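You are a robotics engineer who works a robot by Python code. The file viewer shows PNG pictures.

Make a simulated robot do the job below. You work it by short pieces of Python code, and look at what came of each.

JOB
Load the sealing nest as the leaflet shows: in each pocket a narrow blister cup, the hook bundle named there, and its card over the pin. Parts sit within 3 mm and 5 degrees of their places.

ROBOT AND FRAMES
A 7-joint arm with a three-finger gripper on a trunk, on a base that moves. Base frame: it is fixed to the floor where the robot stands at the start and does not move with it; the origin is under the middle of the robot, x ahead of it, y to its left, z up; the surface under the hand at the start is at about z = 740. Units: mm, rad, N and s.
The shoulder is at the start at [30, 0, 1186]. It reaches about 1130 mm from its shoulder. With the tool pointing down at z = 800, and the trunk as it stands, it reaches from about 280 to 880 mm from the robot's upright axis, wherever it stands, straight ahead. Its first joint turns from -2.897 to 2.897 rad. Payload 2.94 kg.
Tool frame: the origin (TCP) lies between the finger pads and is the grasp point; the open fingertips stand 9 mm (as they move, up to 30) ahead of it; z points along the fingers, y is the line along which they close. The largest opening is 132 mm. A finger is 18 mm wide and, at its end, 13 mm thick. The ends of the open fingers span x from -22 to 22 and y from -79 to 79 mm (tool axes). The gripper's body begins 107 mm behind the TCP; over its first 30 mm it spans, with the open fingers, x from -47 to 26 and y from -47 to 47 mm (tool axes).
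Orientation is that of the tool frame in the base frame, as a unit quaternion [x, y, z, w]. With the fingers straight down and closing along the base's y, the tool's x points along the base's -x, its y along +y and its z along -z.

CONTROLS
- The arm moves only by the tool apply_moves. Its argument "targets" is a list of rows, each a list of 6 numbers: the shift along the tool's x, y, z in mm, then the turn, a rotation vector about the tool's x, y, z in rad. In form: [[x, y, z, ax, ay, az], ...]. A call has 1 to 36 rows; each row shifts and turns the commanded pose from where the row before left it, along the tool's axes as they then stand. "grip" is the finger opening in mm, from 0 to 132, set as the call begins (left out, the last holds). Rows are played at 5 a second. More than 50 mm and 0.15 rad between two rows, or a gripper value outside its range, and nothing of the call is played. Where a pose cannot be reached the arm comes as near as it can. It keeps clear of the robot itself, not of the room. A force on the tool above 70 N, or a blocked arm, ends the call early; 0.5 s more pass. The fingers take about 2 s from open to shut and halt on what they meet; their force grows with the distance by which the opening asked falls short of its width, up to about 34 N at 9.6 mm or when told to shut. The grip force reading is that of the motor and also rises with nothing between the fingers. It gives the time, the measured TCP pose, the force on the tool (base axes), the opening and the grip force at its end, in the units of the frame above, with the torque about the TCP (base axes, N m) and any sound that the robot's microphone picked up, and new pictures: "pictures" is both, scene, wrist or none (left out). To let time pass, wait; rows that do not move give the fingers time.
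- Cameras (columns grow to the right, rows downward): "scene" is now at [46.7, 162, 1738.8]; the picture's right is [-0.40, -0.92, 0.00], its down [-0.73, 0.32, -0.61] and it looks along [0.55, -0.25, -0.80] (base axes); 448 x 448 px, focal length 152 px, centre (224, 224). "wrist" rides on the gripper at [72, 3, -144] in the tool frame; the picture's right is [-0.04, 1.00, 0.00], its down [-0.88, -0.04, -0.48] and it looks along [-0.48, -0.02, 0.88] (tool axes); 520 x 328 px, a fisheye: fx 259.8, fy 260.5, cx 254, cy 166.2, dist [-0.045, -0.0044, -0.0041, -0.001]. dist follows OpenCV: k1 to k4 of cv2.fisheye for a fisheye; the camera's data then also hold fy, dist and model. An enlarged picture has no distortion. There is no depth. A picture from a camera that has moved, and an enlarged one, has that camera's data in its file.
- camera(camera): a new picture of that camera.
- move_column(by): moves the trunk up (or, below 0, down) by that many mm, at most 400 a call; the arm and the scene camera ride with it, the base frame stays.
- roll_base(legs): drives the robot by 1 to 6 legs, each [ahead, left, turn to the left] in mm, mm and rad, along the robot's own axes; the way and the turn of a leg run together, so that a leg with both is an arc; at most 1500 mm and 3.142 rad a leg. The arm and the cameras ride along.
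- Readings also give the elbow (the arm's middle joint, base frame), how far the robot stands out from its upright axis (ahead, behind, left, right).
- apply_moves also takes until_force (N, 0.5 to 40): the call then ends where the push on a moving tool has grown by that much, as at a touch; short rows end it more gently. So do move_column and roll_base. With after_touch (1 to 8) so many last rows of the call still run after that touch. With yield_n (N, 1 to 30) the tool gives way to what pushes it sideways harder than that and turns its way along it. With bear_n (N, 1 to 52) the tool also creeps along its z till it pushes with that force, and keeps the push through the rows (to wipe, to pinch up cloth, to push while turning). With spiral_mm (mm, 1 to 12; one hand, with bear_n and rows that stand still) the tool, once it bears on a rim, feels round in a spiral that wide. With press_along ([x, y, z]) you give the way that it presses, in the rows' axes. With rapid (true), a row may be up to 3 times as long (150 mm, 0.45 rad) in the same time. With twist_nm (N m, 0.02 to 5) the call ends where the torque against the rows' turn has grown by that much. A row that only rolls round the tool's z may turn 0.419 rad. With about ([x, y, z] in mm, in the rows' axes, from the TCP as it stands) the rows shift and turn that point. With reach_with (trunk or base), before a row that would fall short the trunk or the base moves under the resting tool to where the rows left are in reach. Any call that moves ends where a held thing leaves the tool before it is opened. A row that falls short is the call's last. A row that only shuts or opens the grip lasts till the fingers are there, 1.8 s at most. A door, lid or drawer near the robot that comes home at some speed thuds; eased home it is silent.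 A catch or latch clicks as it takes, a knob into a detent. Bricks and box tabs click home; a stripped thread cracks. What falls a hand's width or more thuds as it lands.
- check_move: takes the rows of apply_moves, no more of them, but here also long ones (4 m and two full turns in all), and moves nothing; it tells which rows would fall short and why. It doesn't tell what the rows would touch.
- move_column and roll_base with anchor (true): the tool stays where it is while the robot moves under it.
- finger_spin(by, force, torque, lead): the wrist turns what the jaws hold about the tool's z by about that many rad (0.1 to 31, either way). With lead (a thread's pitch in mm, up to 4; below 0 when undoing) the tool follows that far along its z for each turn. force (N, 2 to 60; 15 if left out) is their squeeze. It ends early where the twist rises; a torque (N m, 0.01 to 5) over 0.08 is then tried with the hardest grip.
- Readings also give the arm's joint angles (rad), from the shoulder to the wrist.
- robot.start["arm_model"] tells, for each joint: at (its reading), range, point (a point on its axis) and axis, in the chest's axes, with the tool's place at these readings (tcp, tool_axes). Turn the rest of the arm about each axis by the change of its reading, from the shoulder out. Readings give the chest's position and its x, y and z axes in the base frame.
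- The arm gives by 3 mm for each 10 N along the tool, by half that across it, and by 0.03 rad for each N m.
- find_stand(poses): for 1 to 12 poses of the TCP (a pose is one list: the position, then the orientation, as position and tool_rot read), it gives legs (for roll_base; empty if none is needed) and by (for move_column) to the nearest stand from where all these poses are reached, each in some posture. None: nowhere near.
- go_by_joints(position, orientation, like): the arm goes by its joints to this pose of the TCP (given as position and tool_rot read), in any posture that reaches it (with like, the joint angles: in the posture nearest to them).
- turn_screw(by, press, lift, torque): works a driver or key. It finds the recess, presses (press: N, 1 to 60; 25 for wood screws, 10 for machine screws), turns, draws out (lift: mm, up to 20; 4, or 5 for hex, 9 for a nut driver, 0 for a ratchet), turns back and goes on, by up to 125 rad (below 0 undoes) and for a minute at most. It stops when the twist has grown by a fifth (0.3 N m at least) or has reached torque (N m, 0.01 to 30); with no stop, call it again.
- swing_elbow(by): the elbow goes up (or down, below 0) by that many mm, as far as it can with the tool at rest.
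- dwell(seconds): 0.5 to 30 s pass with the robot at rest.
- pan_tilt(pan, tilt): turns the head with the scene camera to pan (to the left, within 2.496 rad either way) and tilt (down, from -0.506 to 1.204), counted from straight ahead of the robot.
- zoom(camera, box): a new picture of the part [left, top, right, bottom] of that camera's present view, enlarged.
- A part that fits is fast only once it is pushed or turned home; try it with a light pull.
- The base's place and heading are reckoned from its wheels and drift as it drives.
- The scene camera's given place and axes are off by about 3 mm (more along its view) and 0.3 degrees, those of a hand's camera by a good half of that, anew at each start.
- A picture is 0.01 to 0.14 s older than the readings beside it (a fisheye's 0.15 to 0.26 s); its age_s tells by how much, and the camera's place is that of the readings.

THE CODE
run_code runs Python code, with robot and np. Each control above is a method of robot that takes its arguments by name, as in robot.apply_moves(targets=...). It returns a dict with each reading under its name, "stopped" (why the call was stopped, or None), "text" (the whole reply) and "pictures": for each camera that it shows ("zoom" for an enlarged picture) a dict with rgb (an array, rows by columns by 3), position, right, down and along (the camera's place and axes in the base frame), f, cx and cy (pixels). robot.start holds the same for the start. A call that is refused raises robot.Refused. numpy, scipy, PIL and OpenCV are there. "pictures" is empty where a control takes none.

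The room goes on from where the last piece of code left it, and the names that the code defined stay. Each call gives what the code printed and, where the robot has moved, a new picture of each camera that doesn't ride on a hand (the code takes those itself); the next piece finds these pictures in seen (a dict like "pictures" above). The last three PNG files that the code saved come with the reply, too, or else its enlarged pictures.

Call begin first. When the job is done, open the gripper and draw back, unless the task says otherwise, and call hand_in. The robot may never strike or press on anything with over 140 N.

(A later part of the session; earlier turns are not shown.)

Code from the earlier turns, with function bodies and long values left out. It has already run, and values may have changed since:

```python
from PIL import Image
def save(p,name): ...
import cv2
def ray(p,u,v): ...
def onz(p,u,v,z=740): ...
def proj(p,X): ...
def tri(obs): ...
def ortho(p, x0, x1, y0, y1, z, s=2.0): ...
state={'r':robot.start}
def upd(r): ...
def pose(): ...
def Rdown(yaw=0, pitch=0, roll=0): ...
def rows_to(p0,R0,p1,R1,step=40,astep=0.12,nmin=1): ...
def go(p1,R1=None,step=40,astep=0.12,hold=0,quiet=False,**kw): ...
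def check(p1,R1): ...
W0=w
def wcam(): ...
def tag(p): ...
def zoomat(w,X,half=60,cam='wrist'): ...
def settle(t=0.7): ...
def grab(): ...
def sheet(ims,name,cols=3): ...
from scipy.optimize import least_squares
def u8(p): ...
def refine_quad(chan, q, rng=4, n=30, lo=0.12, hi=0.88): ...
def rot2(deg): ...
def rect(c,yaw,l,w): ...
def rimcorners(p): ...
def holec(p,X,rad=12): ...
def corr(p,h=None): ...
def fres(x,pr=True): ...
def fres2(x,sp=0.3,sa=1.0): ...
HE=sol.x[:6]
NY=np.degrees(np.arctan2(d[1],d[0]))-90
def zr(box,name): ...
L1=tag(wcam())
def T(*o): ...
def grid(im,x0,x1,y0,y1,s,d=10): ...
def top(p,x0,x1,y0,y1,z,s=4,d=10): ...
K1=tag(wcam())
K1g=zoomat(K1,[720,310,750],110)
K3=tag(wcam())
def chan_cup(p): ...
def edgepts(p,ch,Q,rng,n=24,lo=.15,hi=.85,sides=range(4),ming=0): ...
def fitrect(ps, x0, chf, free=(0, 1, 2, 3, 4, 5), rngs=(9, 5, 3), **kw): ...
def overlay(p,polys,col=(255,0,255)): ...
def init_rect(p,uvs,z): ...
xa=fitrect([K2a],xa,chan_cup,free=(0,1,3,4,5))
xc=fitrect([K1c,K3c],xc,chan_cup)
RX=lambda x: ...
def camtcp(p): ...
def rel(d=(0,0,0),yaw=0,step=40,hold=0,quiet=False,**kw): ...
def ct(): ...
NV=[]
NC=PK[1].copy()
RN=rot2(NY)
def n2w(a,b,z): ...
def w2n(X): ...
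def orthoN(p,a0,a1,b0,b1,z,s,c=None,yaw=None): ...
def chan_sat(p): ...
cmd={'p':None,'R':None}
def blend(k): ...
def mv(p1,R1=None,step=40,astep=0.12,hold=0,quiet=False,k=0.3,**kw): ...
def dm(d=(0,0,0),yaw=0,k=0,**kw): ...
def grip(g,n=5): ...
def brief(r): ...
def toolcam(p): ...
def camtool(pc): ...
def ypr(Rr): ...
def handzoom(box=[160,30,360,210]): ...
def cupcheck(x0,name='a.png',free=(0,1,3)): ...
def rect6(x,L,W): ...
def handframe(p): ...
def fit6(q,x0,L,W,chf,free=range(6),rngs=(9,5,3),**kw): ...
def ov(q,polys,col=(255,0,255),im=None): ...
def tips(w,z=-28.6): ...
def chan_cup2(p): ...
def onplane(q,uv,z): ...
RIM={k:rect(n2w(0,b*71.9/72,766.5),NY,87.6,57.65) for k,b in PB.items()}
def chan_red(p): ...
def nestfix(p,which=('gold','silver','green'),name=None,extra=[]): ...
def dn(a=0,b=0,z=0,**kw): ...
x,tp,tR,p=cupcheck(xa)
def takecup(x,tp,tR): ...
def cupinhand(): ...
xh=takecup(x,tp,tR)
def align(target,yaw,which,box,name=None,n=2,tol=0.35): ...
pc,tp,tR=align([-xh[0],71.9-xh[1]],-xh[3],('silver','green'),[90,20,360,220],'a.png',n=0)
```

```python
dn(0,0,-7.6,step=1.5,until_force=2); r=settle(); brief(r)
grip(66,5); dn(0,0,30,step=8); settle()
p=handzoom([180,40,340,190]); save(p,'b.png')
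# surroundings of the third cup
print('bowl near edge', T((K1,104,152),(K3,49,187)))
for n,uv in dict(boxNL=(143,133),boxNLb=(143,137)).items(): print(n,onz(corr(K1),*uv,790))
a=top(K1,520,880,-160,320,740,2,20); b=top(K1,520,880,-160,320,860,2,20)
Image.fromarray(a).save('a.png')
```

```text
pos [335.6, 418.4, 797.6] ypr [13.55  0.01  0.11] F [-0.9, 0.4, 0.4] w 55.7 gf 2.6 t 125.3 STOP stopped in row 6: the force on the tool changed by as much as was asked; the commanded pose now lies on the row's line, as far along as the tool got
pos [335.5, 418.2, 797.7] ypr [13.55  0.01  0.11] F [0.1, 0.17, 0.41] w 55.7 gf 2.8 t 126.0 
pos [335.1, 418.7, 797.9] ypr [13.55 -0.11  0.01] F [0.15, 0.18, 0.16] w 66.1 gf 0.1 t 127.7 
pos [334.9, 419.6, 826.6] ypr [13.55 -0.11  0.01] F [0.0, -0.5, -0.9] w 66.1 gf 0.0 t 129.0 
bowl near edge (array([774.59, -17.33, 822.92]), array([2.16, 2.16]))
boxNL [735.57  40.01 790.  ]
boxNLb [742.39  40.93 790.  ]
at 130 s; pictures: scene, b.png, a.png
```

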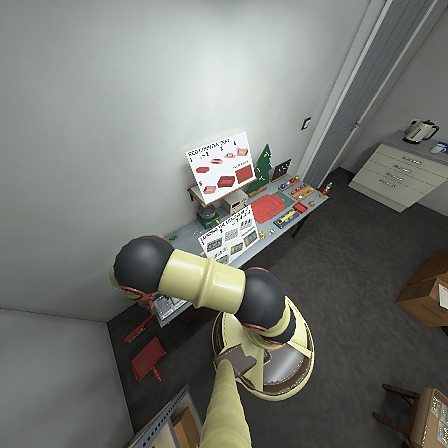

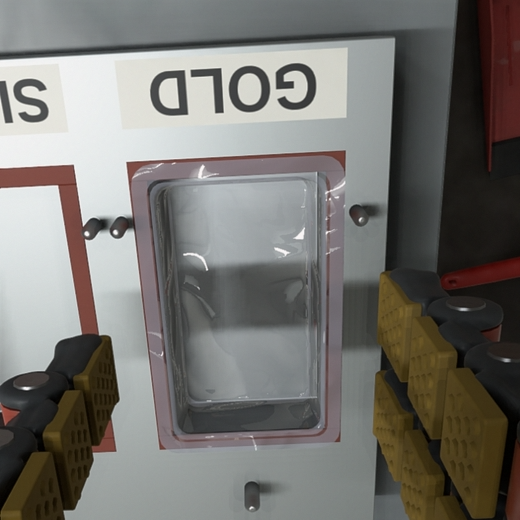

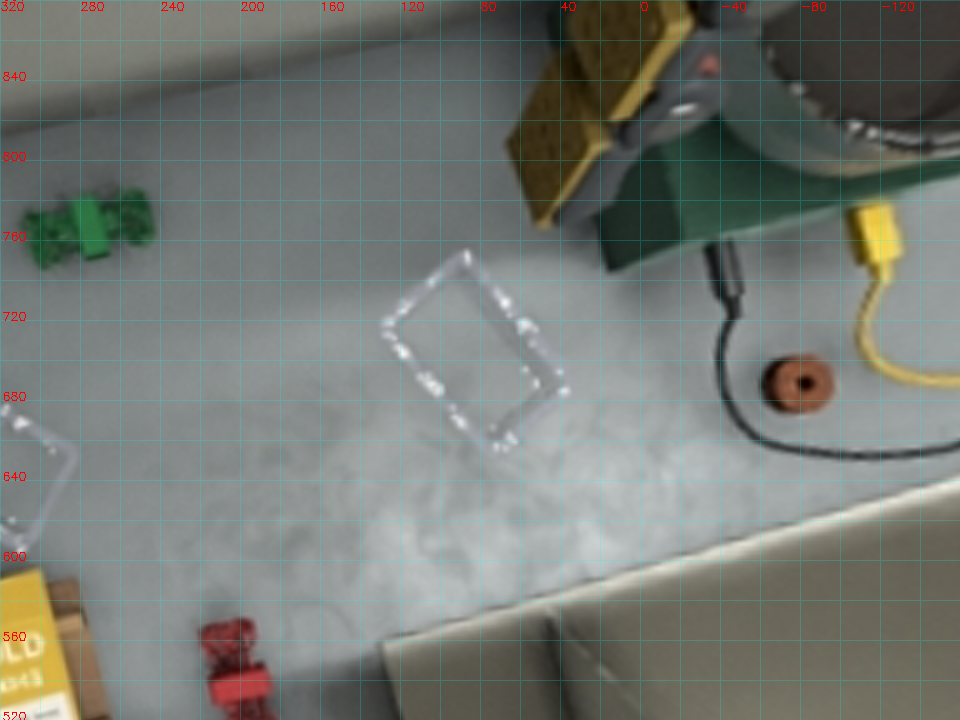

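```python
dm([0,0,60],grip=72)
mv([600,270,950],Rdown(14,15)); settle()
K4=tag(wcam()); save(K4,'a.png')
r=robot.zoom(camera='scene',box=[170,125,270,225]); SZ=r['pictures']['zoom']; save(SZ,'b.png')
save(K1,'c.png')
```

```text
pos [334.6, 420.1, 886.7] ypr [13.67  0.3  -0.38] F [-0.1, 0.2, 0.5] w 71.8 gf 0.1 t 130.8 
pos [599.9, 272.1, 951.2] ypr [14.05 14.91 -0.22] F [-0.2, 0.7, -0.1] w 71.8 gf 0.1 t 133.0
at 134 s; pictures: scene, a.png, b.png, c.png
```

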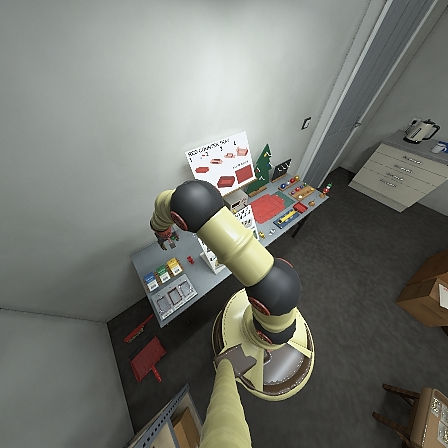

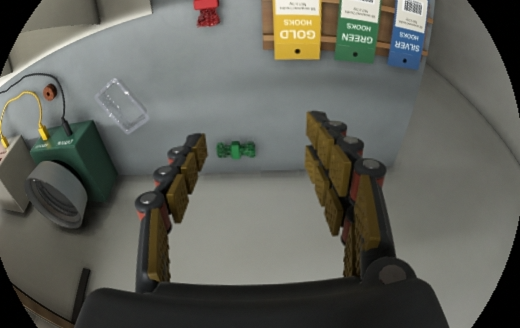

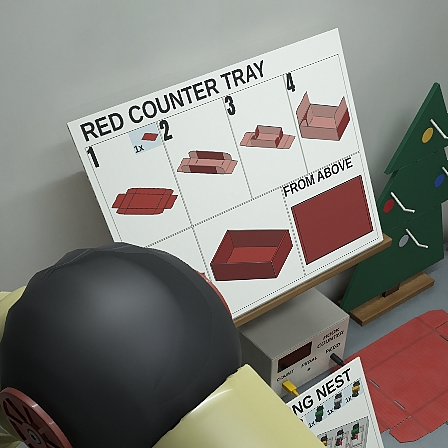

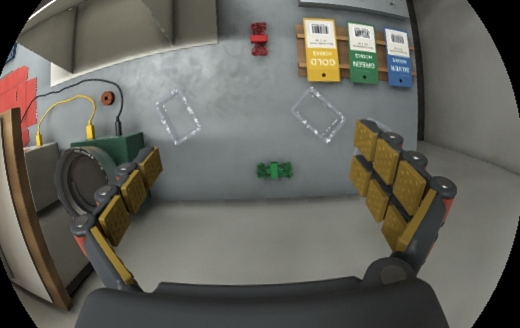

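```python
S0=robot.start['pictures']['scene']
print('front-left',tri([(corr(K1),14,111),(corr(W0),30,229),(corr(L1),463,259)]))
print('front-left, scene ray at z', [onz(S0,188.5,193,z) for z in (950,1000,1050)])
print('K1 ray', [onz(corr(K1),14,111,z) for z in (950,1000,1050)])
print('W0 ray', [onz(corr(W0),30,229,z) for z in (950,1000,1050)])
print('L1 ray', [onz(corr(L1),463,259,z) for z in (950,1000,1050)])
print('poster top-left', [onz(S0,185,152,z) for z in (1250,1300,1350)])
print('shelf right', [onz(SZ,391,240,z) for z in (950,1000,1050)])
print('wall base',onz(corr(K3),250,219),onz(corr(K1),250,200))
```

```text
front-left (array([ 681.45,   23.1 , 1060.83]), array([1.69, 2.71, 1.19]))
front-left, scene ray at z [array([983.23,  47.38, 950.  ]), array([ 923.86,   54.65, 1000.  ]), array([ 864.5 ,   61.92, 1050.  ])]
K1 ray [array([ 704.72, -144.31,  950.  ]), array([ 694.74,  -69.94, 1000.  ]), array([ 684.76,    4.44, 1050.  ])]
W0 ray [array([ 793.91, -186.43,  950.  ]), array([ 741.47,  -89.68, 1000.  ]), array([ 689.03,    7.06, 1050.  ])]
L1 ray [array([807.4 , 269.02, 950.  ]), array([ 751.32,  159.25, 1000.  ]), array([ 695.24,   49.48, 1050.  ])]
poster top-left [array([1013.37,    5.31, 1250.  ]), array([ 914.48,   21.34, 1300.  ]), array([ 815.6 ,   37.36, 1350.  ])]
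shelf right [array([ 931.63, -539.68,  950.  ]), array([ 875.69, -495.17, 1000.  ]), array([ 819.76, -450.66, 1050.  ])]
wall base [822.3  279.38 740.  ] [831.93 243.93 740.  ]
at 134 s; pictures: none, as the robot has not moved
```

```python
RC=Rdown(xc[3]-90,14)
zc=RC.apply([0,0,1.])
PC=xc[:3]*[1,1,0]+[0,0,759.7]-zc*14.5
print(PC,'wrist',PC-zc*268)
mv([660,240,850],Rdown(14,10),grip=102)
mv([670,220,815],RC)
check(PC,RC)
r=mv([690,150,812],RC,step=15,until_force=4); settle(); print(state['r']['text'])
r=robot.zoom(camera='scene',box=[150,170,240,260]); save(r['pictures']['zoom'],'b.png')
save(wcam(),'a.png')
```

```text
[699.28  90.78 773.77] wrist [ 657.26  140.15 1033.81]
pos [660.6, 242.1, 851.2] ypr [14.07 10.04 -0.08] F [-0.4, 0.2, 0.0] w 101.8 gf 0.1 t 135.5 
pos [669.5, 220.9, 816.8] ypr [-49.47  14.4    0.05] F [-0.1, -0.1, 0.3] w 101.8 gf 0.1 t 138.6 
every row is in reach
pos [690.2, 149.8, 811.1] ypr [-49.45  14.34  -0.1 ] F [0.1, 1.1, -1.0] w 101.8 gf 0.1 t 141.9 
clock: 142.6
position: [690.1, 150.3, 811.2]
tool_rot: [0.415, 0.901, -0.053, 0.114]
contact_force: [1.2, 0.3, -0.3]
mean force: [0.25, 0.03, 0.03]
moment: [0.01, 0.04, 0.03]
width: 101.8
grip_force: 0.1
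joint angles: [-0.314, 0.653, 0.661, 1.189, -0.433, 0.578, 1.536]
elbow: [376.0, 113.6, 1382.4]
trunk travel left (down, up): [-253.0, 287.0]
robot x, y, heading: [1.0, 2.5, 0.004]
stands out: [755.0, 299.0, 278.0, 270.0]
chest position: [6.6, 2.1, 1188.5]
chest axes: [[1.0, 0.0, -0.0058], [0.0, 1.0, -0.0025], [0.0058, 0.0025, 1.0]]
head pan, tilt: [-0.415, 0.915]
at 143 s; pictures: scene, b.png, a.png
```

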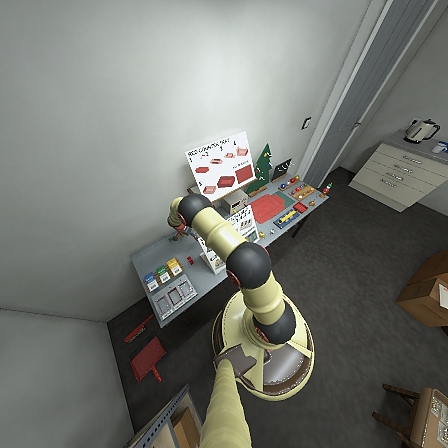

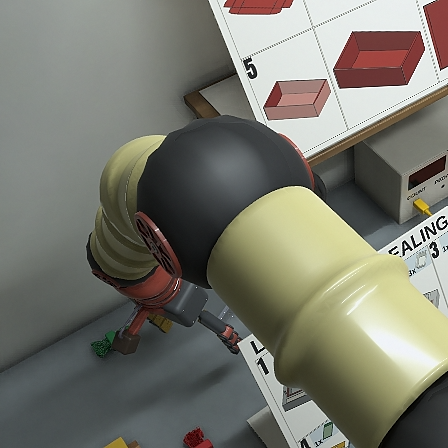

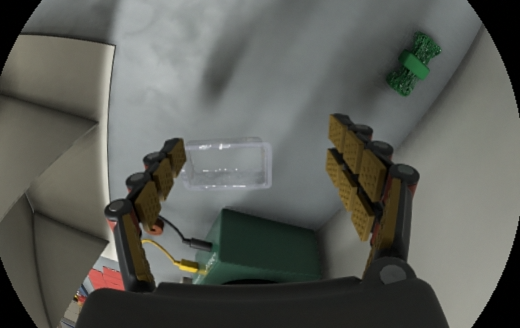

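```python
r=mv(PC+[0,0,32],RC,step=10,until_force=3); settle()
p=handzoom([150,40,370,230]); x=fitrect([p],xc,chan_cup2,free=(0,1,3)); tp,tR=camtool(corr(p)); print(tp,ypr(tR),cmd['p'])
Image.fromarray(overlay(p,[RX(x)])).save('a.png')
```

```text
pos [699.0, 90.8, 806.3] ypr [-49.47  14.4    0.05] F [-0.4, -0.9, 0.2] w 101.8 gf 0.0 t 145.6 
fit [703.24  85.84 759.32  40.32  87.55  57.72] n 96 med px 0.25
[700.14  89.13 806.46] [-49.49  14.4   -0.08] [699.19  90.78 805.93]
at 146 s; pictures: scene, a.png
```

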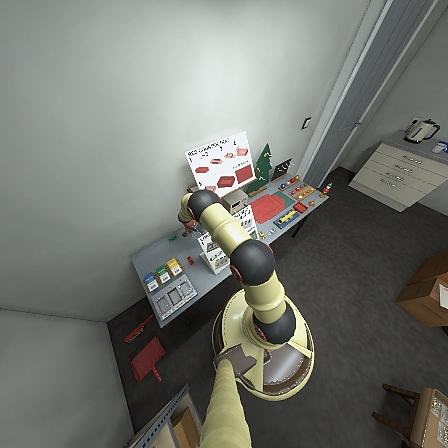

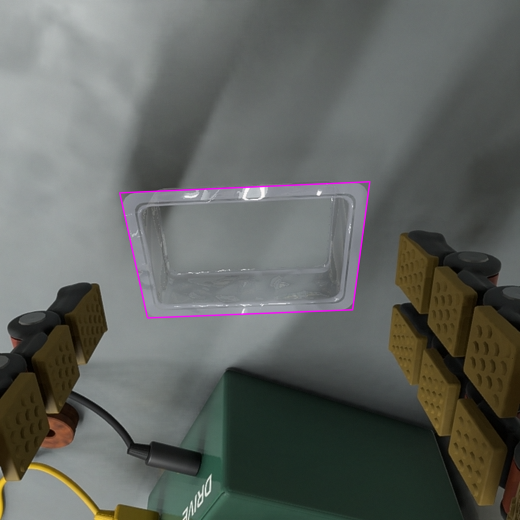

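```python
dm([0.8,-0.6,-32.5],step=5,until_force=3); settle(); save(handzoom([150,40,370,230]),'a.png')
grip(85.5,7); zpick=cmd['p'][2]
dm([0,0,15],step=5,until_force=3); r=settle(); brief(r); save(handzoom([150,40,370,230]),'b.png')
```

```text
pos [700.3, 91.0, 772.0] ypr [-49.58  14.14   0.08] F [0.1, 0.0, -1.1] w 101.8 gf 0.0 t 148.2 
pos [700.3, 91.3, 772.3] ypr [-49.45  13.89   0.33] F [0.24, -0.15, 0.25] w 98.8 gf 0.0 t 150.9 STOP stopped in row 6: the held thing left the tool; the commanded pose is now the measured one
pos [699.3, 89.3, 789.7] ypr [-49.7   13.93   0.25] F [0.0, -0.3, -0.4] w 86.4 gf 1.9 t 152.0 
pos [699.5, 89.3, 789.4] ypr [-49.7   13.93   0.25] F [0.0, 0.17, -0.4] w 86.4 gf 1.4 t 152.7
at 153 s; pictures: scene, a.png, b.png
```

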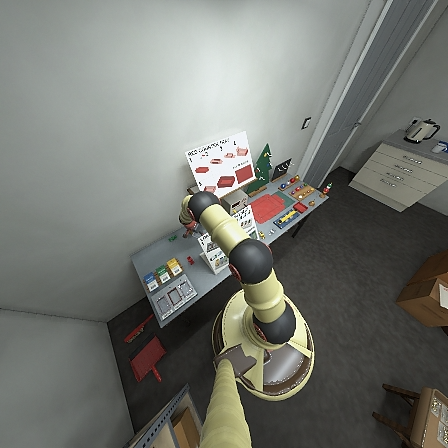

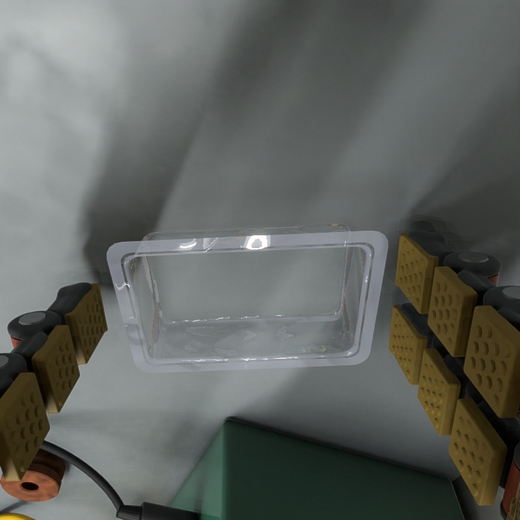

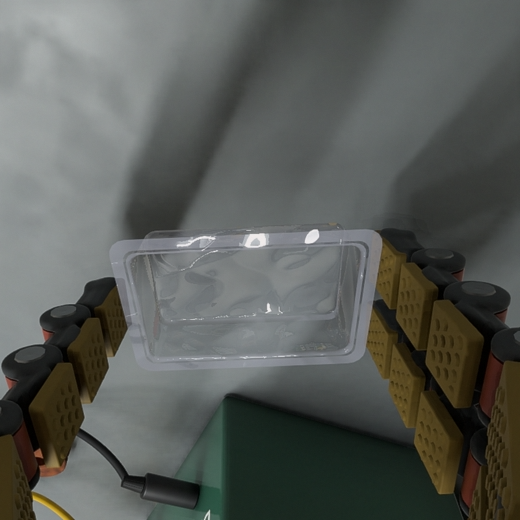

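```python
mv([668,232,cmd['p'][2]],step=15,k=0,until_force=4); settle(); save(handzoom([150,40,370,230]),'a.png')
dm([0,0,-19],step=2,until_force=1.5); r=settle(); brief(r); save(handzoom([150,40,370,230]),'b.png')
```

```text
pos [669.2, 231.9, 788.2] ypr [-49.69  13.98   0.15] F [0.4, -1.0, -0.6] w 86.4 gf 1.8 t 159.0 
pos [666.8, 231.6, 774.9] ypr [-49.7   13.93   0.25] F [0.8, 0.3, -0.8] w 86.4 gf 1.3 t 162.1 STOP stopped in row 10: the force on the tool changed by as much as was asked; the commanded pose now lies on the row's line, as far along as the tool got
pos [666.9, 231.6, 775.1] ypr [-49.7   13.93   0.25] F [-0.22, 0.1, -0.21] w 86.4 gf 1.5 t 162.8
at 163 s; pictures: scene, a.png, b.png
```

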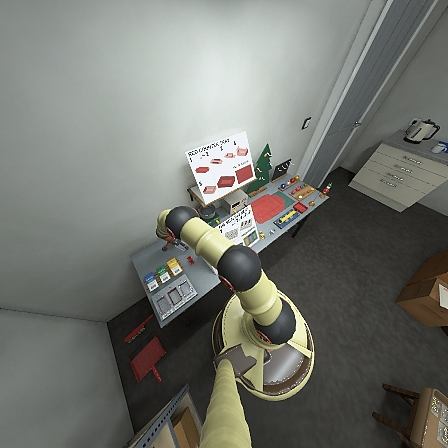

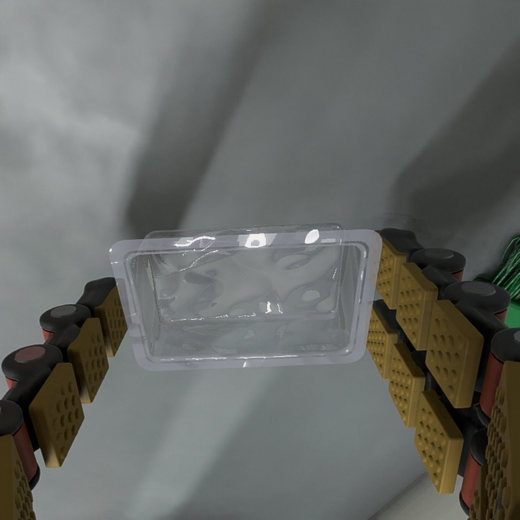

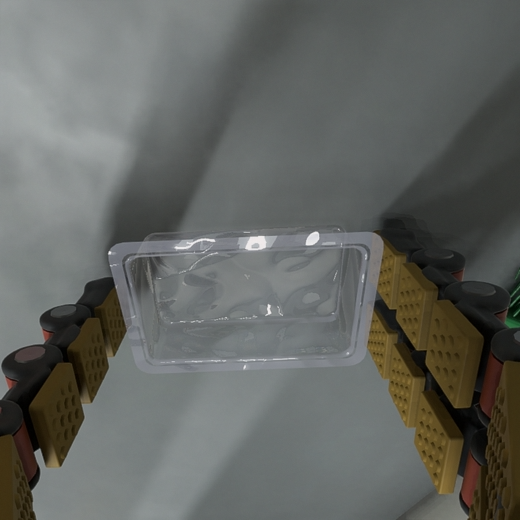

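```python
grip(98,6); dm([0,0,45],step=10)
xc2=np.array([669.7,229.0,759.7,40.3,87.7,57.8])
mv([xc2[0],xc2[1],830],Rdown(xc2[3]),grip=72); mv([xc2[0],xc2[1],805],Rdown(xc2[3]),step=15); settle()
x,tp,tR,p=cupcheck(xc2)
```

```text
pos [668.3, 231.4, 774.6] ypr [-49.53  13.87   0.08] F [-0.09, -0.01, -0.05] w 97.7 gf 0.0 t 164.8 
pos [666.3, 231.8, 819.0] ypr [-49.53  13.87   0.08] F [-1.0, 0.5, -0.3] w 97.7 gf 0.0 t 166.3 
pos [670.2, 228.9, 830.0] ypr [40.49  0.12  0.32] F [-0.2, -0.2, 0.8] w 71.8 gf 0.1 t 169.5 
pos [669.5, 228.8, 804.4] ypr [40.35  0.08  0.22] F [-0.4, -0.2, 0.1] w 71.8 gf 0.0 t 170.3 
fit [669.36 227.4  759.7   40.    87.7   57.8 ] n 96 med px 0.33
tool [669.34 228.23 804.52] [40.25  0.18  0.28] cup-tool [  0.02  -0.83 -44.82] dyaw -0.25342365966333347
at 171 s; pictures: scene, a.png
```

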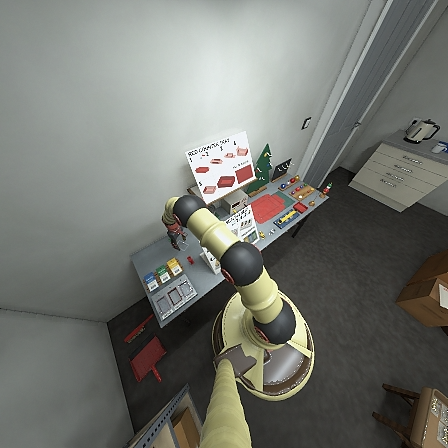

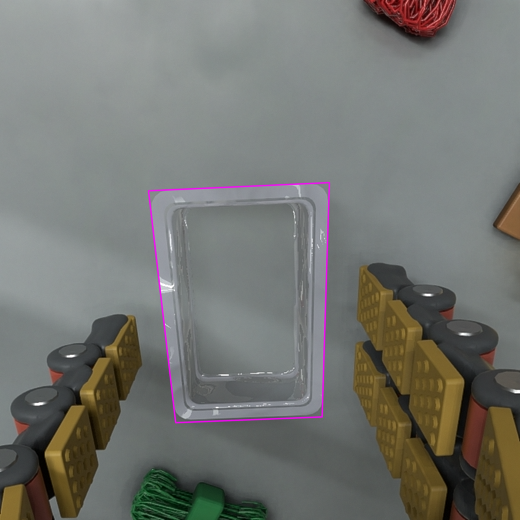

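```python
xh=takecup(x,tp,tR)
```

```text
pos [670.7, 226.9, 785.8] ypr [40.35  0.12  0.32] F [0.0, 0.1, 0.0] w 71.8 gf 0.0 t 172.4 
fit [670.02 227.55 759.7   40.14  87.7   57.8 ] n 72 med px 0.46
tool [670.07 228.03 785.38] [40.35  0.07  0.22] cup-tool [ -0.04  -0.48 -25.68] dyaw -0.21331348354483737
pos [670.1, 227.8, 784.4] ypr [40.35 -0.03  0.25] F [0.04, 0.06, 0.7] w 56.6 gf 2.2 t 175.3 STOP stopped in row 7: the held thing left the tool; the commanded pose is now the measured one
pos [669.7, 226.6, 803.9] ypr [40.35 -0.03  0.25] F [-0.7, -0.2, 0.2] w 56.6 gf 1.9 t 176.3 
pos [668.2, 225.9, 853.7] ypr [40.35  0.08  0.22] F [-0.7, -0.6, 0.7] w 56.6 gf 2.2 t 177.3 
pos [668.5, 226.0, 853.4] ypr [40.35 -0.03  0.25] F [-0.19, -0.16, 0.0] w 56.6 gf 3.0 t 178.0 
fit6 [ -0.83  -0.14 -25.5    0.02   0.     0.  ] n 95 med px 0.38
at 178 s; pictures: scene, a.png, b.png
```

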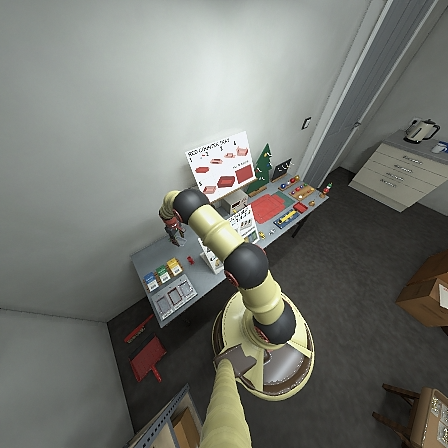

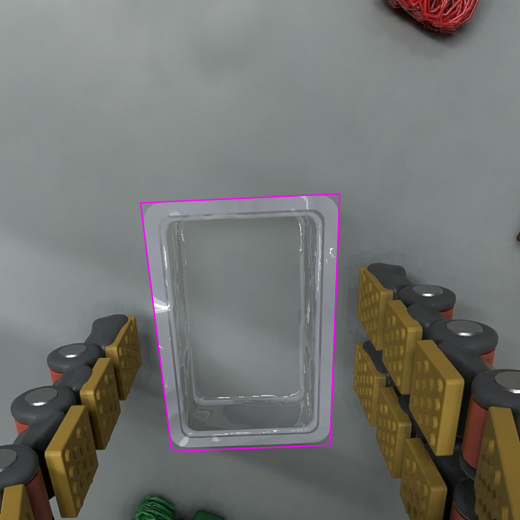

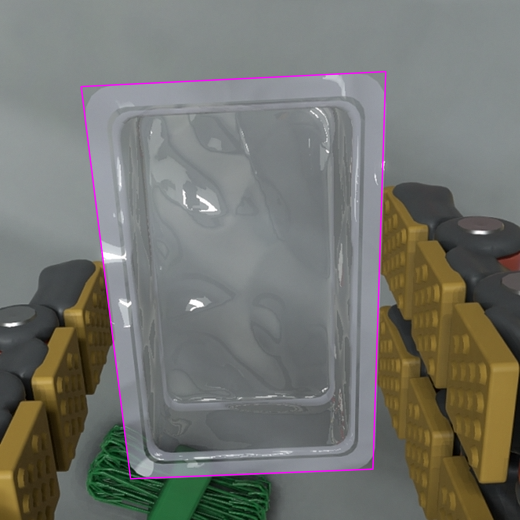

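```python
def patch(p,a0,a1,b0,b1,z,s=4):
    xs=a1-(np.arange(int((a1-a0)*s))+.5)/s; ys=b1-(np.arange(int((b1-b0)*s))+.5)/s
    XX,YY=np.meshgrid(xs,ys,indexing='ij')
    P=np.stack([XX.ravel(),YY.ravel(),np.zeros(XX.size)],1)@RN.T+[NC[0],NC[1],z]
    uv=proj(p,P).reshape(XX.shape+(2,)).astype(np.float32)
    if uv.min()<0 or uv[...,0].max()>p['rgb'].shape[1]-1 or uv[...,1].max()>p['rgb'].shape[0]-1: return None
    g=cv2.cvtColor(u8(p),cv2.COLOR_RGB2GRAY).astype(np.float32)
    return cv2.remap(g,uv[...,0],uv[...,1],cv2.INTER_CUBIC)
def match(big,t,s=4):
    m=cv2.matchTemplate(cv2.GaussianBlur(big,(0,0),1),cv2.GaussianBlur(t,(0,0),1),cv2.TM_CCOEFF_NORMED); i,j=np.unravel_index(np.argmax(m),m.shape)
    if i in(0,m.shape[0]-1) or j in(0,m.shape[1]-1): return None,0
    di=.5*(m[i-1,j]-m[i+1,j])/(m[i-1,j]-2*m[i,j]+m[i+1,j]); dj=.5*(m[i,j-1]-m[i,j+1])/(m[i,j-1]-2*m[i,j]+m[i,j+1])
    return -np.array([i+di-(m.shape[0]-1)/2,j+dj-(m.shape[1]-1)/2])/s,m[i,j]
LP=[(-63,b+o) for b in(72,0,-72) for o in(-12,12)]
for z in(765.5,766,766.5):
    d=[match(patch(NV[3]['nest'],a-11,a+11,b-15,b+15,z),patch(NV[0]['nest'],a-8,a+8,b-12,b+12,z))[0] for a,b in LP]; print(z,np.mean(d,0))
ZL=766.2
TPL=[np.mean([patch(NV[i]['nest'],a-8,a+8,b-12,b+12,ZL) for i in(0,3)],0) for a,b in LP]
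def nestfix2(p,name=None,rims=(),extra=[]):
    h=HE.copy(); ch=chan_red(p); im=u8(p).astype(np.float32); gb=np.abs(im[...,1]-im[...,2])
    for it,mg in enumerate((4,2,2)):
        pc=corr(p,h); C=[]; E=[]
        for (a,b),t in zip(LP,TPL):
            big=patch(pc,a-8-mg,a+8+mg,b-12-mg,b+12+mg,ZL)
            if big is None: continue
            d,sc=match(big,t)
            if sc>0.8: C.append((n2w(a,b,ZL),proj(pc,n2w(a+d[0],b+d[1],ZL))[0]))
        if it>0:
          for k in rims:
            for i,uv in edgepts(pc,ch,RIM[k],3,n=20,lo=.08,hi=.92,ming=4):
                u,v=int(uv[0]),int(uv[1])
                if gb[max(0,v-4):v+5,max(0,u-4):u+5].max()<22: E.append((k,i,uv))
        def f(hh):
            pc=corr(p,hh); r=[]
            for X,uv in C: r+=list((proj(pc,X)[0]-uv)*2.5)
            qs={k:proj(pc,RIM[k]) for k in rims}
            for k,i,uv in E:
                q=qs[k]; t=q[(i+1)%4]-q[i]; d=uv-q[i]; r.append((t[0]*d[1]-t[1]*d[0])/np.linalg.norm(t)*.5)
            return np.r_[r,(hh-HE)/np.array([1,1,1,1.5,1.5,2.])*0.7]
        s=least_squares(f,h,loss='soft_l1',f_scale=0.6); h=s.x
    pc=corr(p,h); tp,tR=camtool(pc)
    print('fix labels',len(C),'edges',len(E),'med',np.round(np.median(np.abs(s.fun[:-6])),2),'dh',h-HE,'tool in nest',w2n(tp),'ypr',ypr(tR)-[NY,0,0])
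    if name: Image.fromarray(ov(pc,list(RIM.values())+extra)).save(name)
    return pc,tp,tR
def align(target,yaw,box,name=None,n=2,tol=0.35,rims=()):
    for i in range(n+1):
        settle(); p=handzoom(box); pc,tp,tR=nestfix2(p,name,rims)
        e=np.array(target)-w2n(tp)[:2]; ey=NY+yaw-ypr(tR)[0]
        if i==n or (np.abs(e).max()<tol and abs(ey)<.3): break
        assert np.abs(e).max()<8
        dn(e[0],e[1],0,yaw=ey,quiet=True)
    return pc,tp,tR
BOX={'gold':[90,15,350,220],'silver':[115,15,395,220],'green':[150,15,420,220]}
mv([600,310,870],Rdown(25))
mv(n2w(-xh[0],0,870),Rdown(NY)); mv(n2w(-xh[0],0,832),Rdown(NY),step=15)
pc,tp,tR=align([-xh[0],-xh[1]],-xh[3],BOX['silver'],'a.png')
_=nestfix(handzoom(BOX['silver']),('gold','green'))
```

```text
765.5 [-0.37  0.07]
766 [-0.17  0.04]
766.5 [0.02 0.02]
pos [600.1, 308.6, 870.2] ypr [25.18 -0.02 -0.11] F [-0.2, 0.2, 0.4] w 56.6 gf 2.4 t 179.1 
pos [351.3, 349.7, 870.5] ypr [13.67  0.13  0.1 ] F [-0.1, 0.6, 0.0] w 56.6 gf 2.1 t 181.0 
pos [350.0, 351.1, 832.0] ypr [13.67  0.01  0.11] F [-0.4, -0.4, 0.4] w 56.6 gf 2.1 t 182.0 
fix labels 6 edges 0 med 0.05 dh [-0.78 -1.23 -0.53  0.4  -0.19 -0.89] tool in nest [ -0.22   1.63 832.05] ypr [-0.11  0.15  0.14]
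fix labels 6 edges 0 med 0.06 dh [-0.17 -0.24 -0.38  0.16 -0.18 -0.15] tool in nest [  0.8   -0.02 832.64] ypr [-0.1   0.11  0.17]
nestfix n 66 med 0.06 dh [-0.11  0.45 -1.3   0.04 -0.32  0.64] tool in nest [  0.98   0.01 833.79] ypr [-0.15  0.11  0.19]
at 184 s; pictures: scene, a.png
```

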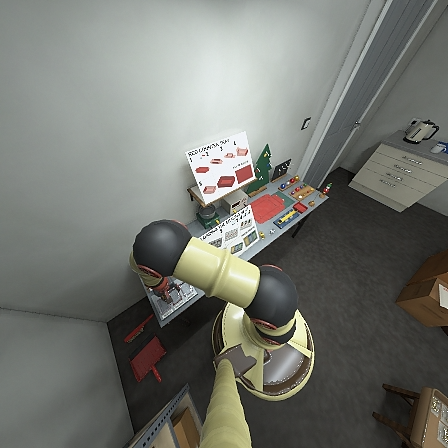

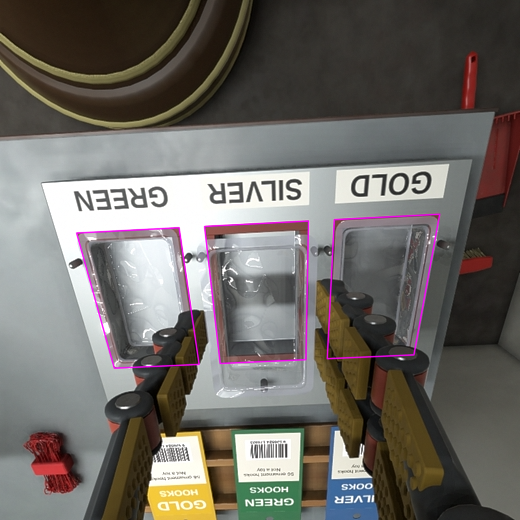

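```python
dn(0,0,805-tp[2],step=4,until_force=2.5)
pc,tp,tR=align([-xh[0],-xh[1]],-xh[3],BOX['silver'],n=1,tol=.5)
dn(0,0,798.6-tp[2],step=1.5,until_force=2.5); r=settle(); brief(r)
grip(63,5); dn(0,0,40,step=8); grip(100,4); settle()
p=handzoom([130,20,390,200]); pc,tp,tR=nestfix2(p); save(p,'b.png')
Image.fromarray(orthoN(pc,-55,75,-115,115,767,5)).save('a.png')
```

```text
pos [351.9, 349.3, 804.2] ypr [13.67  0.13  0.1 ] F [-0.8, -0.9, -0.9] w 56.6 gf 2.1 t 185.8 
fix labels 6 edges 0 med 0.04 dh [ 0.14 -1.08 -0.73  0.36  0.24 -0.58] tool in nest [  1.37  -0.17 804.75] ypr [-0.12  0.02  0.1 ]
fix labels 6 edges 0 med 0.04 dh [ 0.13 -1.1  -0.74  0.36  0.25 -0.63] tool in nest [  1.33  -0.19 804.74] ypr [-0.12  0.01  0.1 ]
pos [351.9, 349.7, 798.6] ypr [13.67  0.01  0.11] F [1.0, -0.3, 0.0] w 56.6 gf 1.8 t 188.9 
pos [351.9, 349.8, 798.8] ypr [13.67  0.13  0.1 ] F [-0.19, 0.08, -0.04] w 56.6 gf 2.4 t 189.6 
pos [351.6, 350.0, 799.5] ypr [13.89  0.03  0.23] F [-0.12, -0.03, -0.09] w 63.2 gf 0.2 t 191.3 
pos [351.5, 349.8, 838.3] ypr [13.89  0.03  0.23] F [-0.1, -0.2, 0.0] w 63.2 gf 0.0 t 192.8 
pos [352.7, 348.9, 837.7] ypr [13.89 -0.1   0.13] F [-0.05, 0.01, 0.05] w 99.8 gf 0.1 t 194.7 
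fix labels 6 edges 0 med 0.07 dh [ 0.85 -1.43 -0.87  0.47  0.41 -0.79] tool in nest [  1.24   0.   837.7 ] ypr [ 0.15 -0.15  0.09]
at 195 s; pictures: scene, b.png, a.png
```

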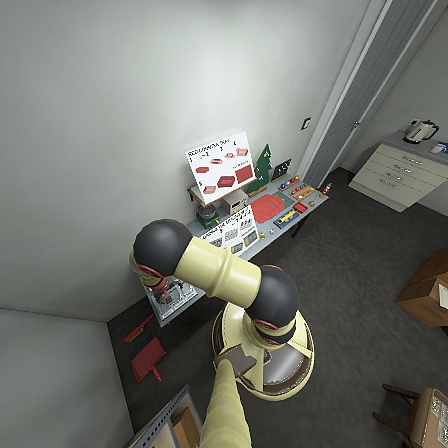

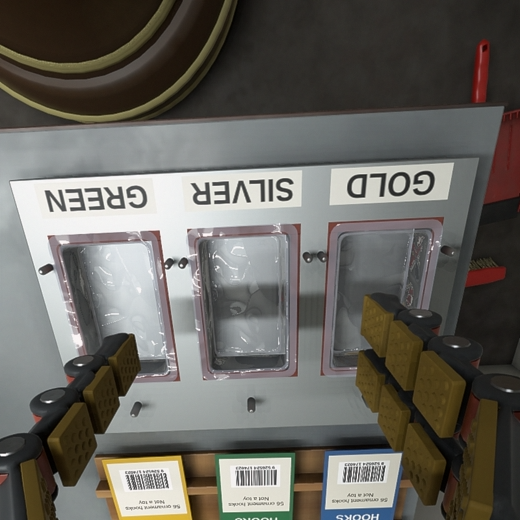

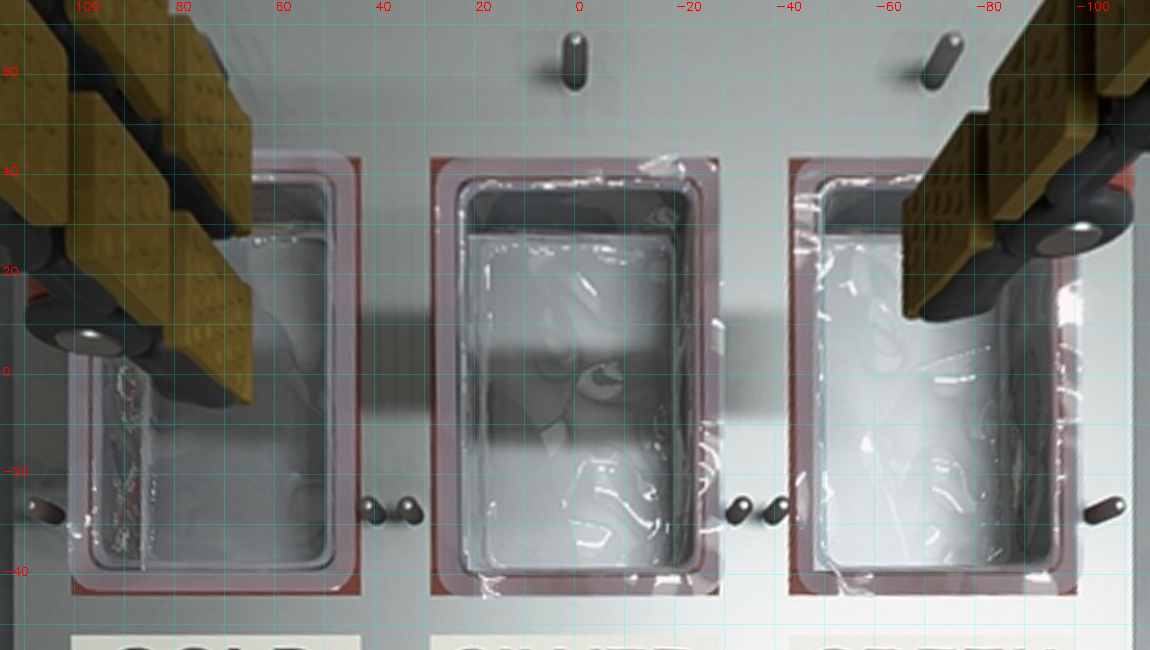

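```python
dm([0,0,40],grip=78)
mv([620,310,875],Rdown(14,10))
mv([745,273,815],Rdown(14,10),step=20,until_force=4); settle()
def btop(c,yaw,z,name,p=None,s=7,A=45,B=45):
    if p is None:
        w=tag(wcam()); p=zoomat(w,[c[0],c[1],z],max(A,B)*1.05)
    pc=corr(p); tp,tR=camtool(pc); print('tool',tp,ypr(tR),'cmd',cmd['p'])
    im=orthoN(pc,-A,A,-B,B,z,s,c=c,yaw=yaw); Image.fromarray(im).save(name); return p,tp,tR
Gp,tp,tR=btop([765.5,276],14,752,'a.png'); save(Gp,'b.png')
Image.fromarray(orthoN(corr(K1g),-45,45,-45,45,752,7,c=[765.5,276],yaw=14)).save('c.png')
```

```text
pos [349.8, 349.8, 879.2] ypr [13.89 -0.1   0.13] F [0.1, -0.2, 0.0] w 77.9 gf 0.0 t 196.6 
pos [621.6, 309.2, 876.3] ypr [13.96  9.93 -0.06] F [0.1, -0.3, -0.3] w 77.9 gf 0.0 t 198.6 
pos [745.1, 273.1, 815.5] ypr [13.96  9.93 -0.06] F [0.0, 0.6, -0.8] w 77.9 gf 0.0 t 205.0 
tool [743.88 272.97 814.92] [13.93 10.1  -0.06] cmd [745.03 273.03 815.15]
at 206 s; pictures: scene, a.png, b.png, c.png
```

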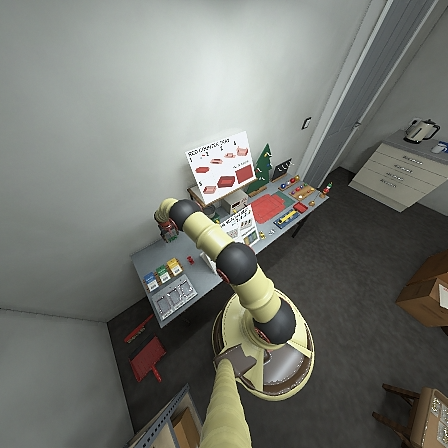

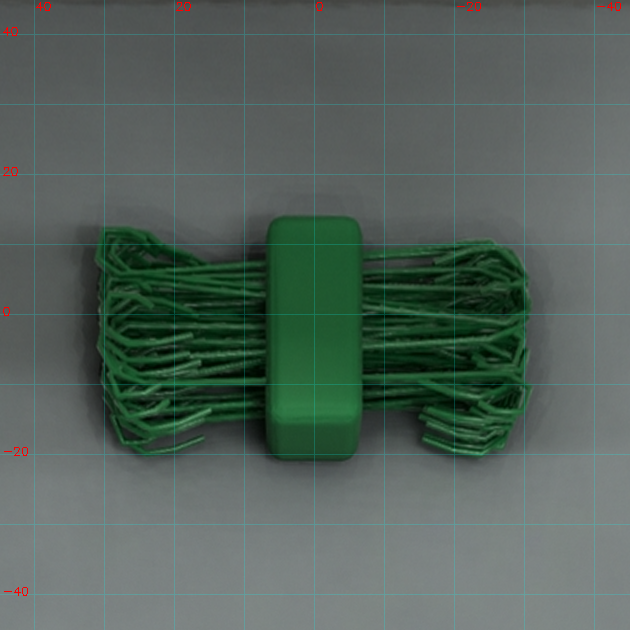

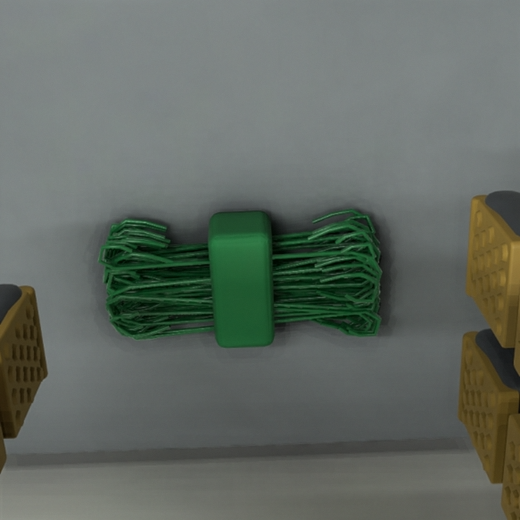

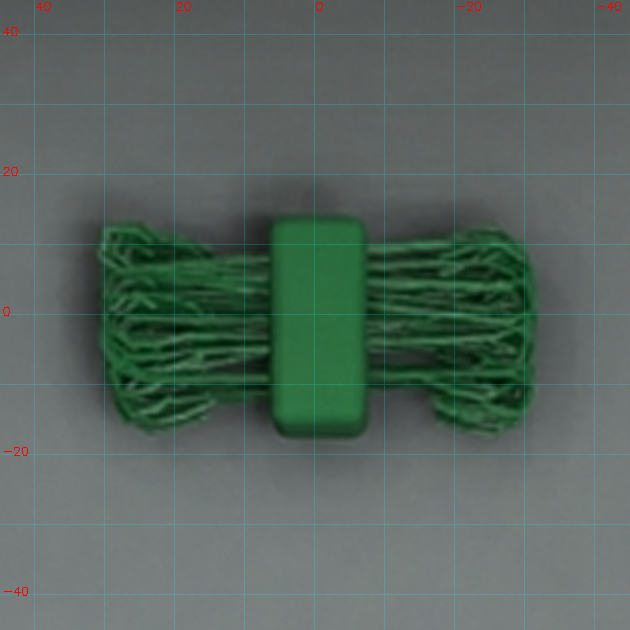

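```python
mv([760.5,274.7,795],k=0,step=8,until_force=3)
mv([760.5,274.7,774],k=0,step=4,until_force=3); settle(); save(handzoom(),'a.png')
grip(57.5,7); r=settle(); brief(r)
dm([-3,0,14],step=5,until_force=4); r=settle(); brief(r); save(handzoom(),'b.png')
```

```text
pos [761.4, 274.1, 793.7] ypr [13.96  9.93 -0.06] F [0.5, -0.2, 0.0] w 77.9 gf 0.0 t 207.1 
pos [761.1, 274.3, 774.6] ypr [13.96  9.93 -0.06] F [-0.1, -0.2, -0.1] w 77.9 gf 0.1 t 208.8 
pos [761.0, 274.5, 774.5] ypr [13.96  9.93 -0.06] F [0.06, 0.29, 0.2] w 62.9 gf 17.6 t 211.9 
pos [760.9, 274.5, 774.5] ypr [13.96  9.93 -0.06] F [-0.14, -0.03, 0.43] w 62.9 gf 17.2 t 212.6 
pos [757.6, 275.8, 788.8] ypr [13.95  9.82 -0.05] F [0.2, -0.2, 0.8] w 62.9 gf 17.2 t 213.6 
pos [757.7, 275.8, 788.5] ypr [13.95  9.82 -0.05] F [0.05, -0.47, -0.08] w 62.9 gf 17.3 t 214.3
at 214 s; pictures: scene, a.png, b.png
```

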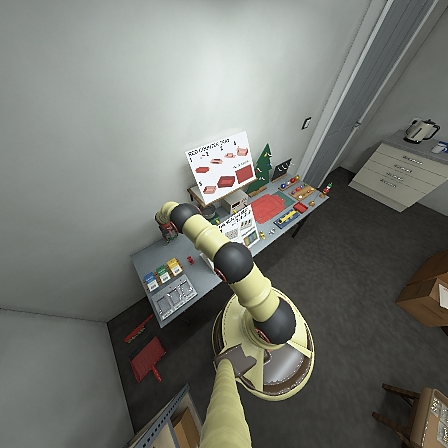

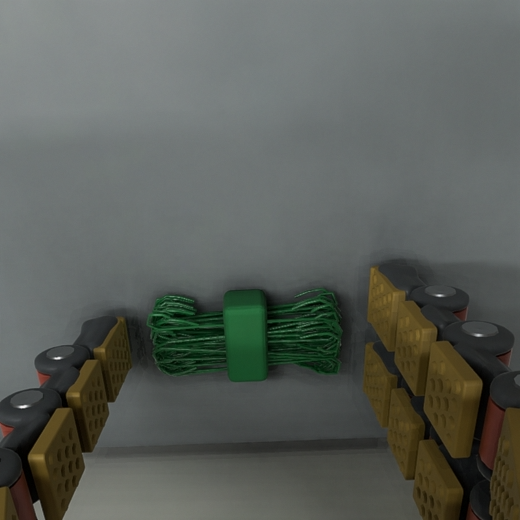

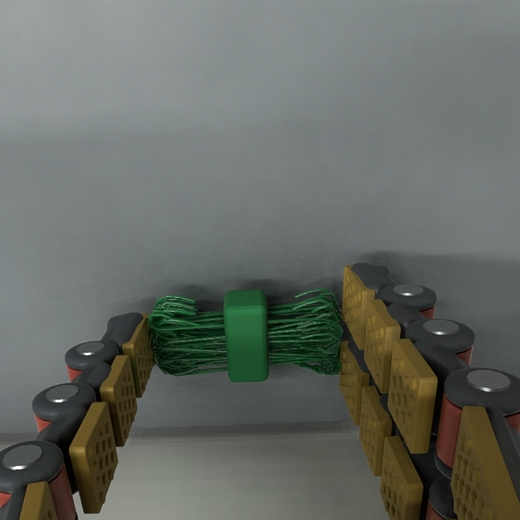

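```python
mv([690,290,800],k=0,step=20)
mv([680,295,795],Rdown(-76,10))
mv([680,295,770],k=0,step=2,until_force=2.5); r=settle(); brief(r); save(handzoom(),'b.png')
```

```text
pos [689.3, 289.9, 800.0] ypr [13.96  9.93 -0.06] F [-1.1, 0.7, -0.2] w 62.9 gf 17.3 t 215.6 
pos [678.6, 294.6, 794.9] ypr [-75.96  10.13  -0.1 ] F [0.2, -0.2, -0.5] w 62.9 gf 16.7 t 218.9 
pos [680.6, 295.7, 775.0] ypr [-75.8   10.12  -0.12] F [-0.1, 0.1, 1.1] w 62.9 gf 17.4 t 221.9 STOP stopped in row 13: the force on the tool changed by as much as was asked; the commanded pose now lies on the row's line, as far along as the tool got
pos [680.2, 295.4, 774.8] ypr [-75.8   10.12  -0.12] F [0.29, 0.1, 0.63] w 62.9 gf 17.6 t 222.6
at 223 s; pictures: scene, b.png
```

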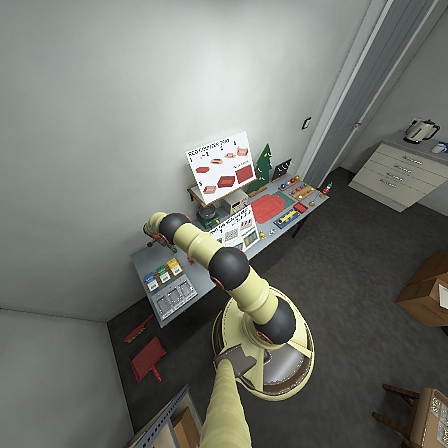

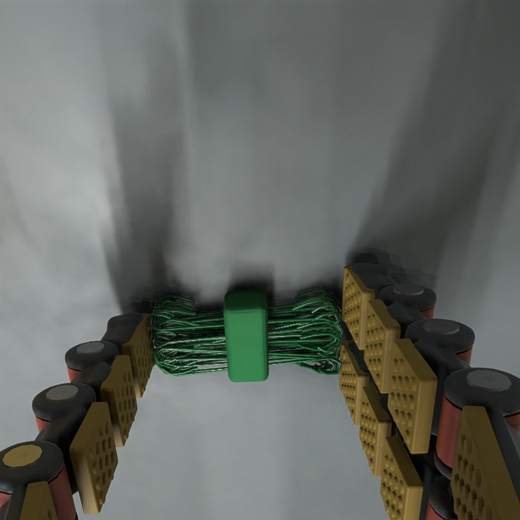

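```python
grip(76,6); dm([0,0,35],step=10)
cg=np.array([681.5,290.8])
mv([cg[0],cg[1],810],Rdown(14),grip=46); mv([cg[0],cg[1],795],Rdown(14),step=10); settle()
Gp,tp,tR=btop(cg,14,752,'a.png'); save(handzoom(),'b.png')
```

```text
pos [679.9, 295.8, 774.7] ypr [-75.79  10.19  -0.21] F [0.12, -0.2, 0.11] w 76.1 gf 0.0 t 224.8 
pos [679.1, 295.4, 810.1] ypr [-75.8   10.12  -0.12] F [-0.1, 0.4, 0.2] w 76.1 gf 0.0 t 226.1 
pos [681.0, 290.3, 810.0] ypr [13.89  0.35  0.07] F [-0.6, -0.1, -0.4] w 45.9 gf 0.1 t 229.5 
pos [681.7, 289.4, 794.4] ypr [13.89  0.24  0.09] F [-0.2, 0.1, 0.5] w 45.9 gf 0.1 t 230.4 
tool [680.9  290.48 795.21] [13.79  0.17  0.08] cmd [681.56 290.38 794.82]
at 231 s; pictures: scene, a.png, b.png
```

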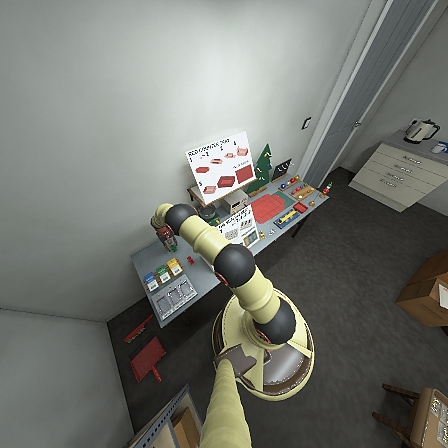

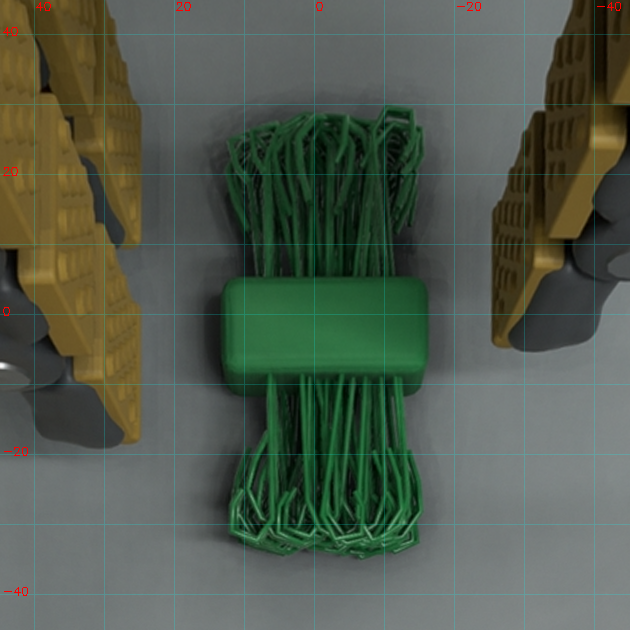

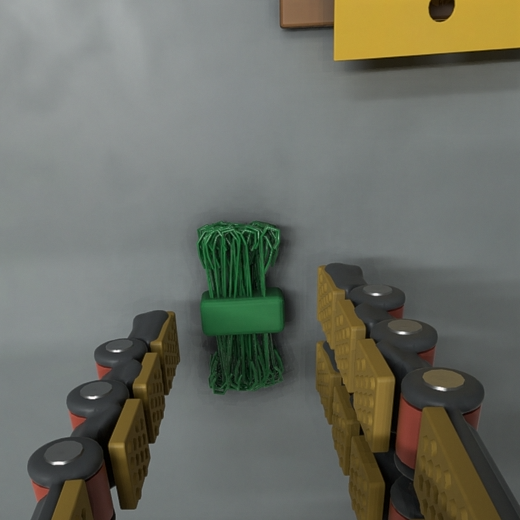

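```python
dn(-1.0,-1.3,0,quiet=True)
dm([0,0,775.5-794.9],step=4,until_force=3); settle(); ct()
grip(27,7); r=settle(); brief(r)
dm([0,0,20],step=5); r=settle(); brief(r)
def inhand(z,name='a.png'):
    p=handzoom([205,85,305,190]); q=handframe(p)
    sheet([orthoN(q,-40,40,-35,35,z,7,c=[0,0],yaw=0),u8(p)],name,2); return q
q=inhand(-23.5)
```

```text
pos [681.2, 288.4, 774.7] ypr [13.89  0.24  0.09] F [-0.1, 0.3, 0.4] w 45.9 gf 0.0 t 233.0 
   camtcp [681.44 288.46 774.1 ] read [681.1 288.3 774.4]
pos [680.9, 288.7, 774.4] ypr [13.89  0.23 -0.03] F [-0.16, 0.06, 0.2] w 30.1 gf 8.1 t 236.1 
pos [680.9, 288.7, 774.4] ypr [13.89  0.23 -0.03] F [0.31, -0.16, 0.26] w 30.1 gf 7.9 t 236.8 
pos [681.2, 288.5, 795.7] ypr [13.89  0.23 -0.03] F [-0.1, -0.4, 0.0] w 30.1 gf 7.5 t 238.2 
pos [681.1, 288.4, 795.7] ypr [13.89  0.23 -0.03] F [-0.43, 0.09, -0.54] w 30.1 gf 8.1 t 238.9
at 239 s; pictures: scene, a.png
```

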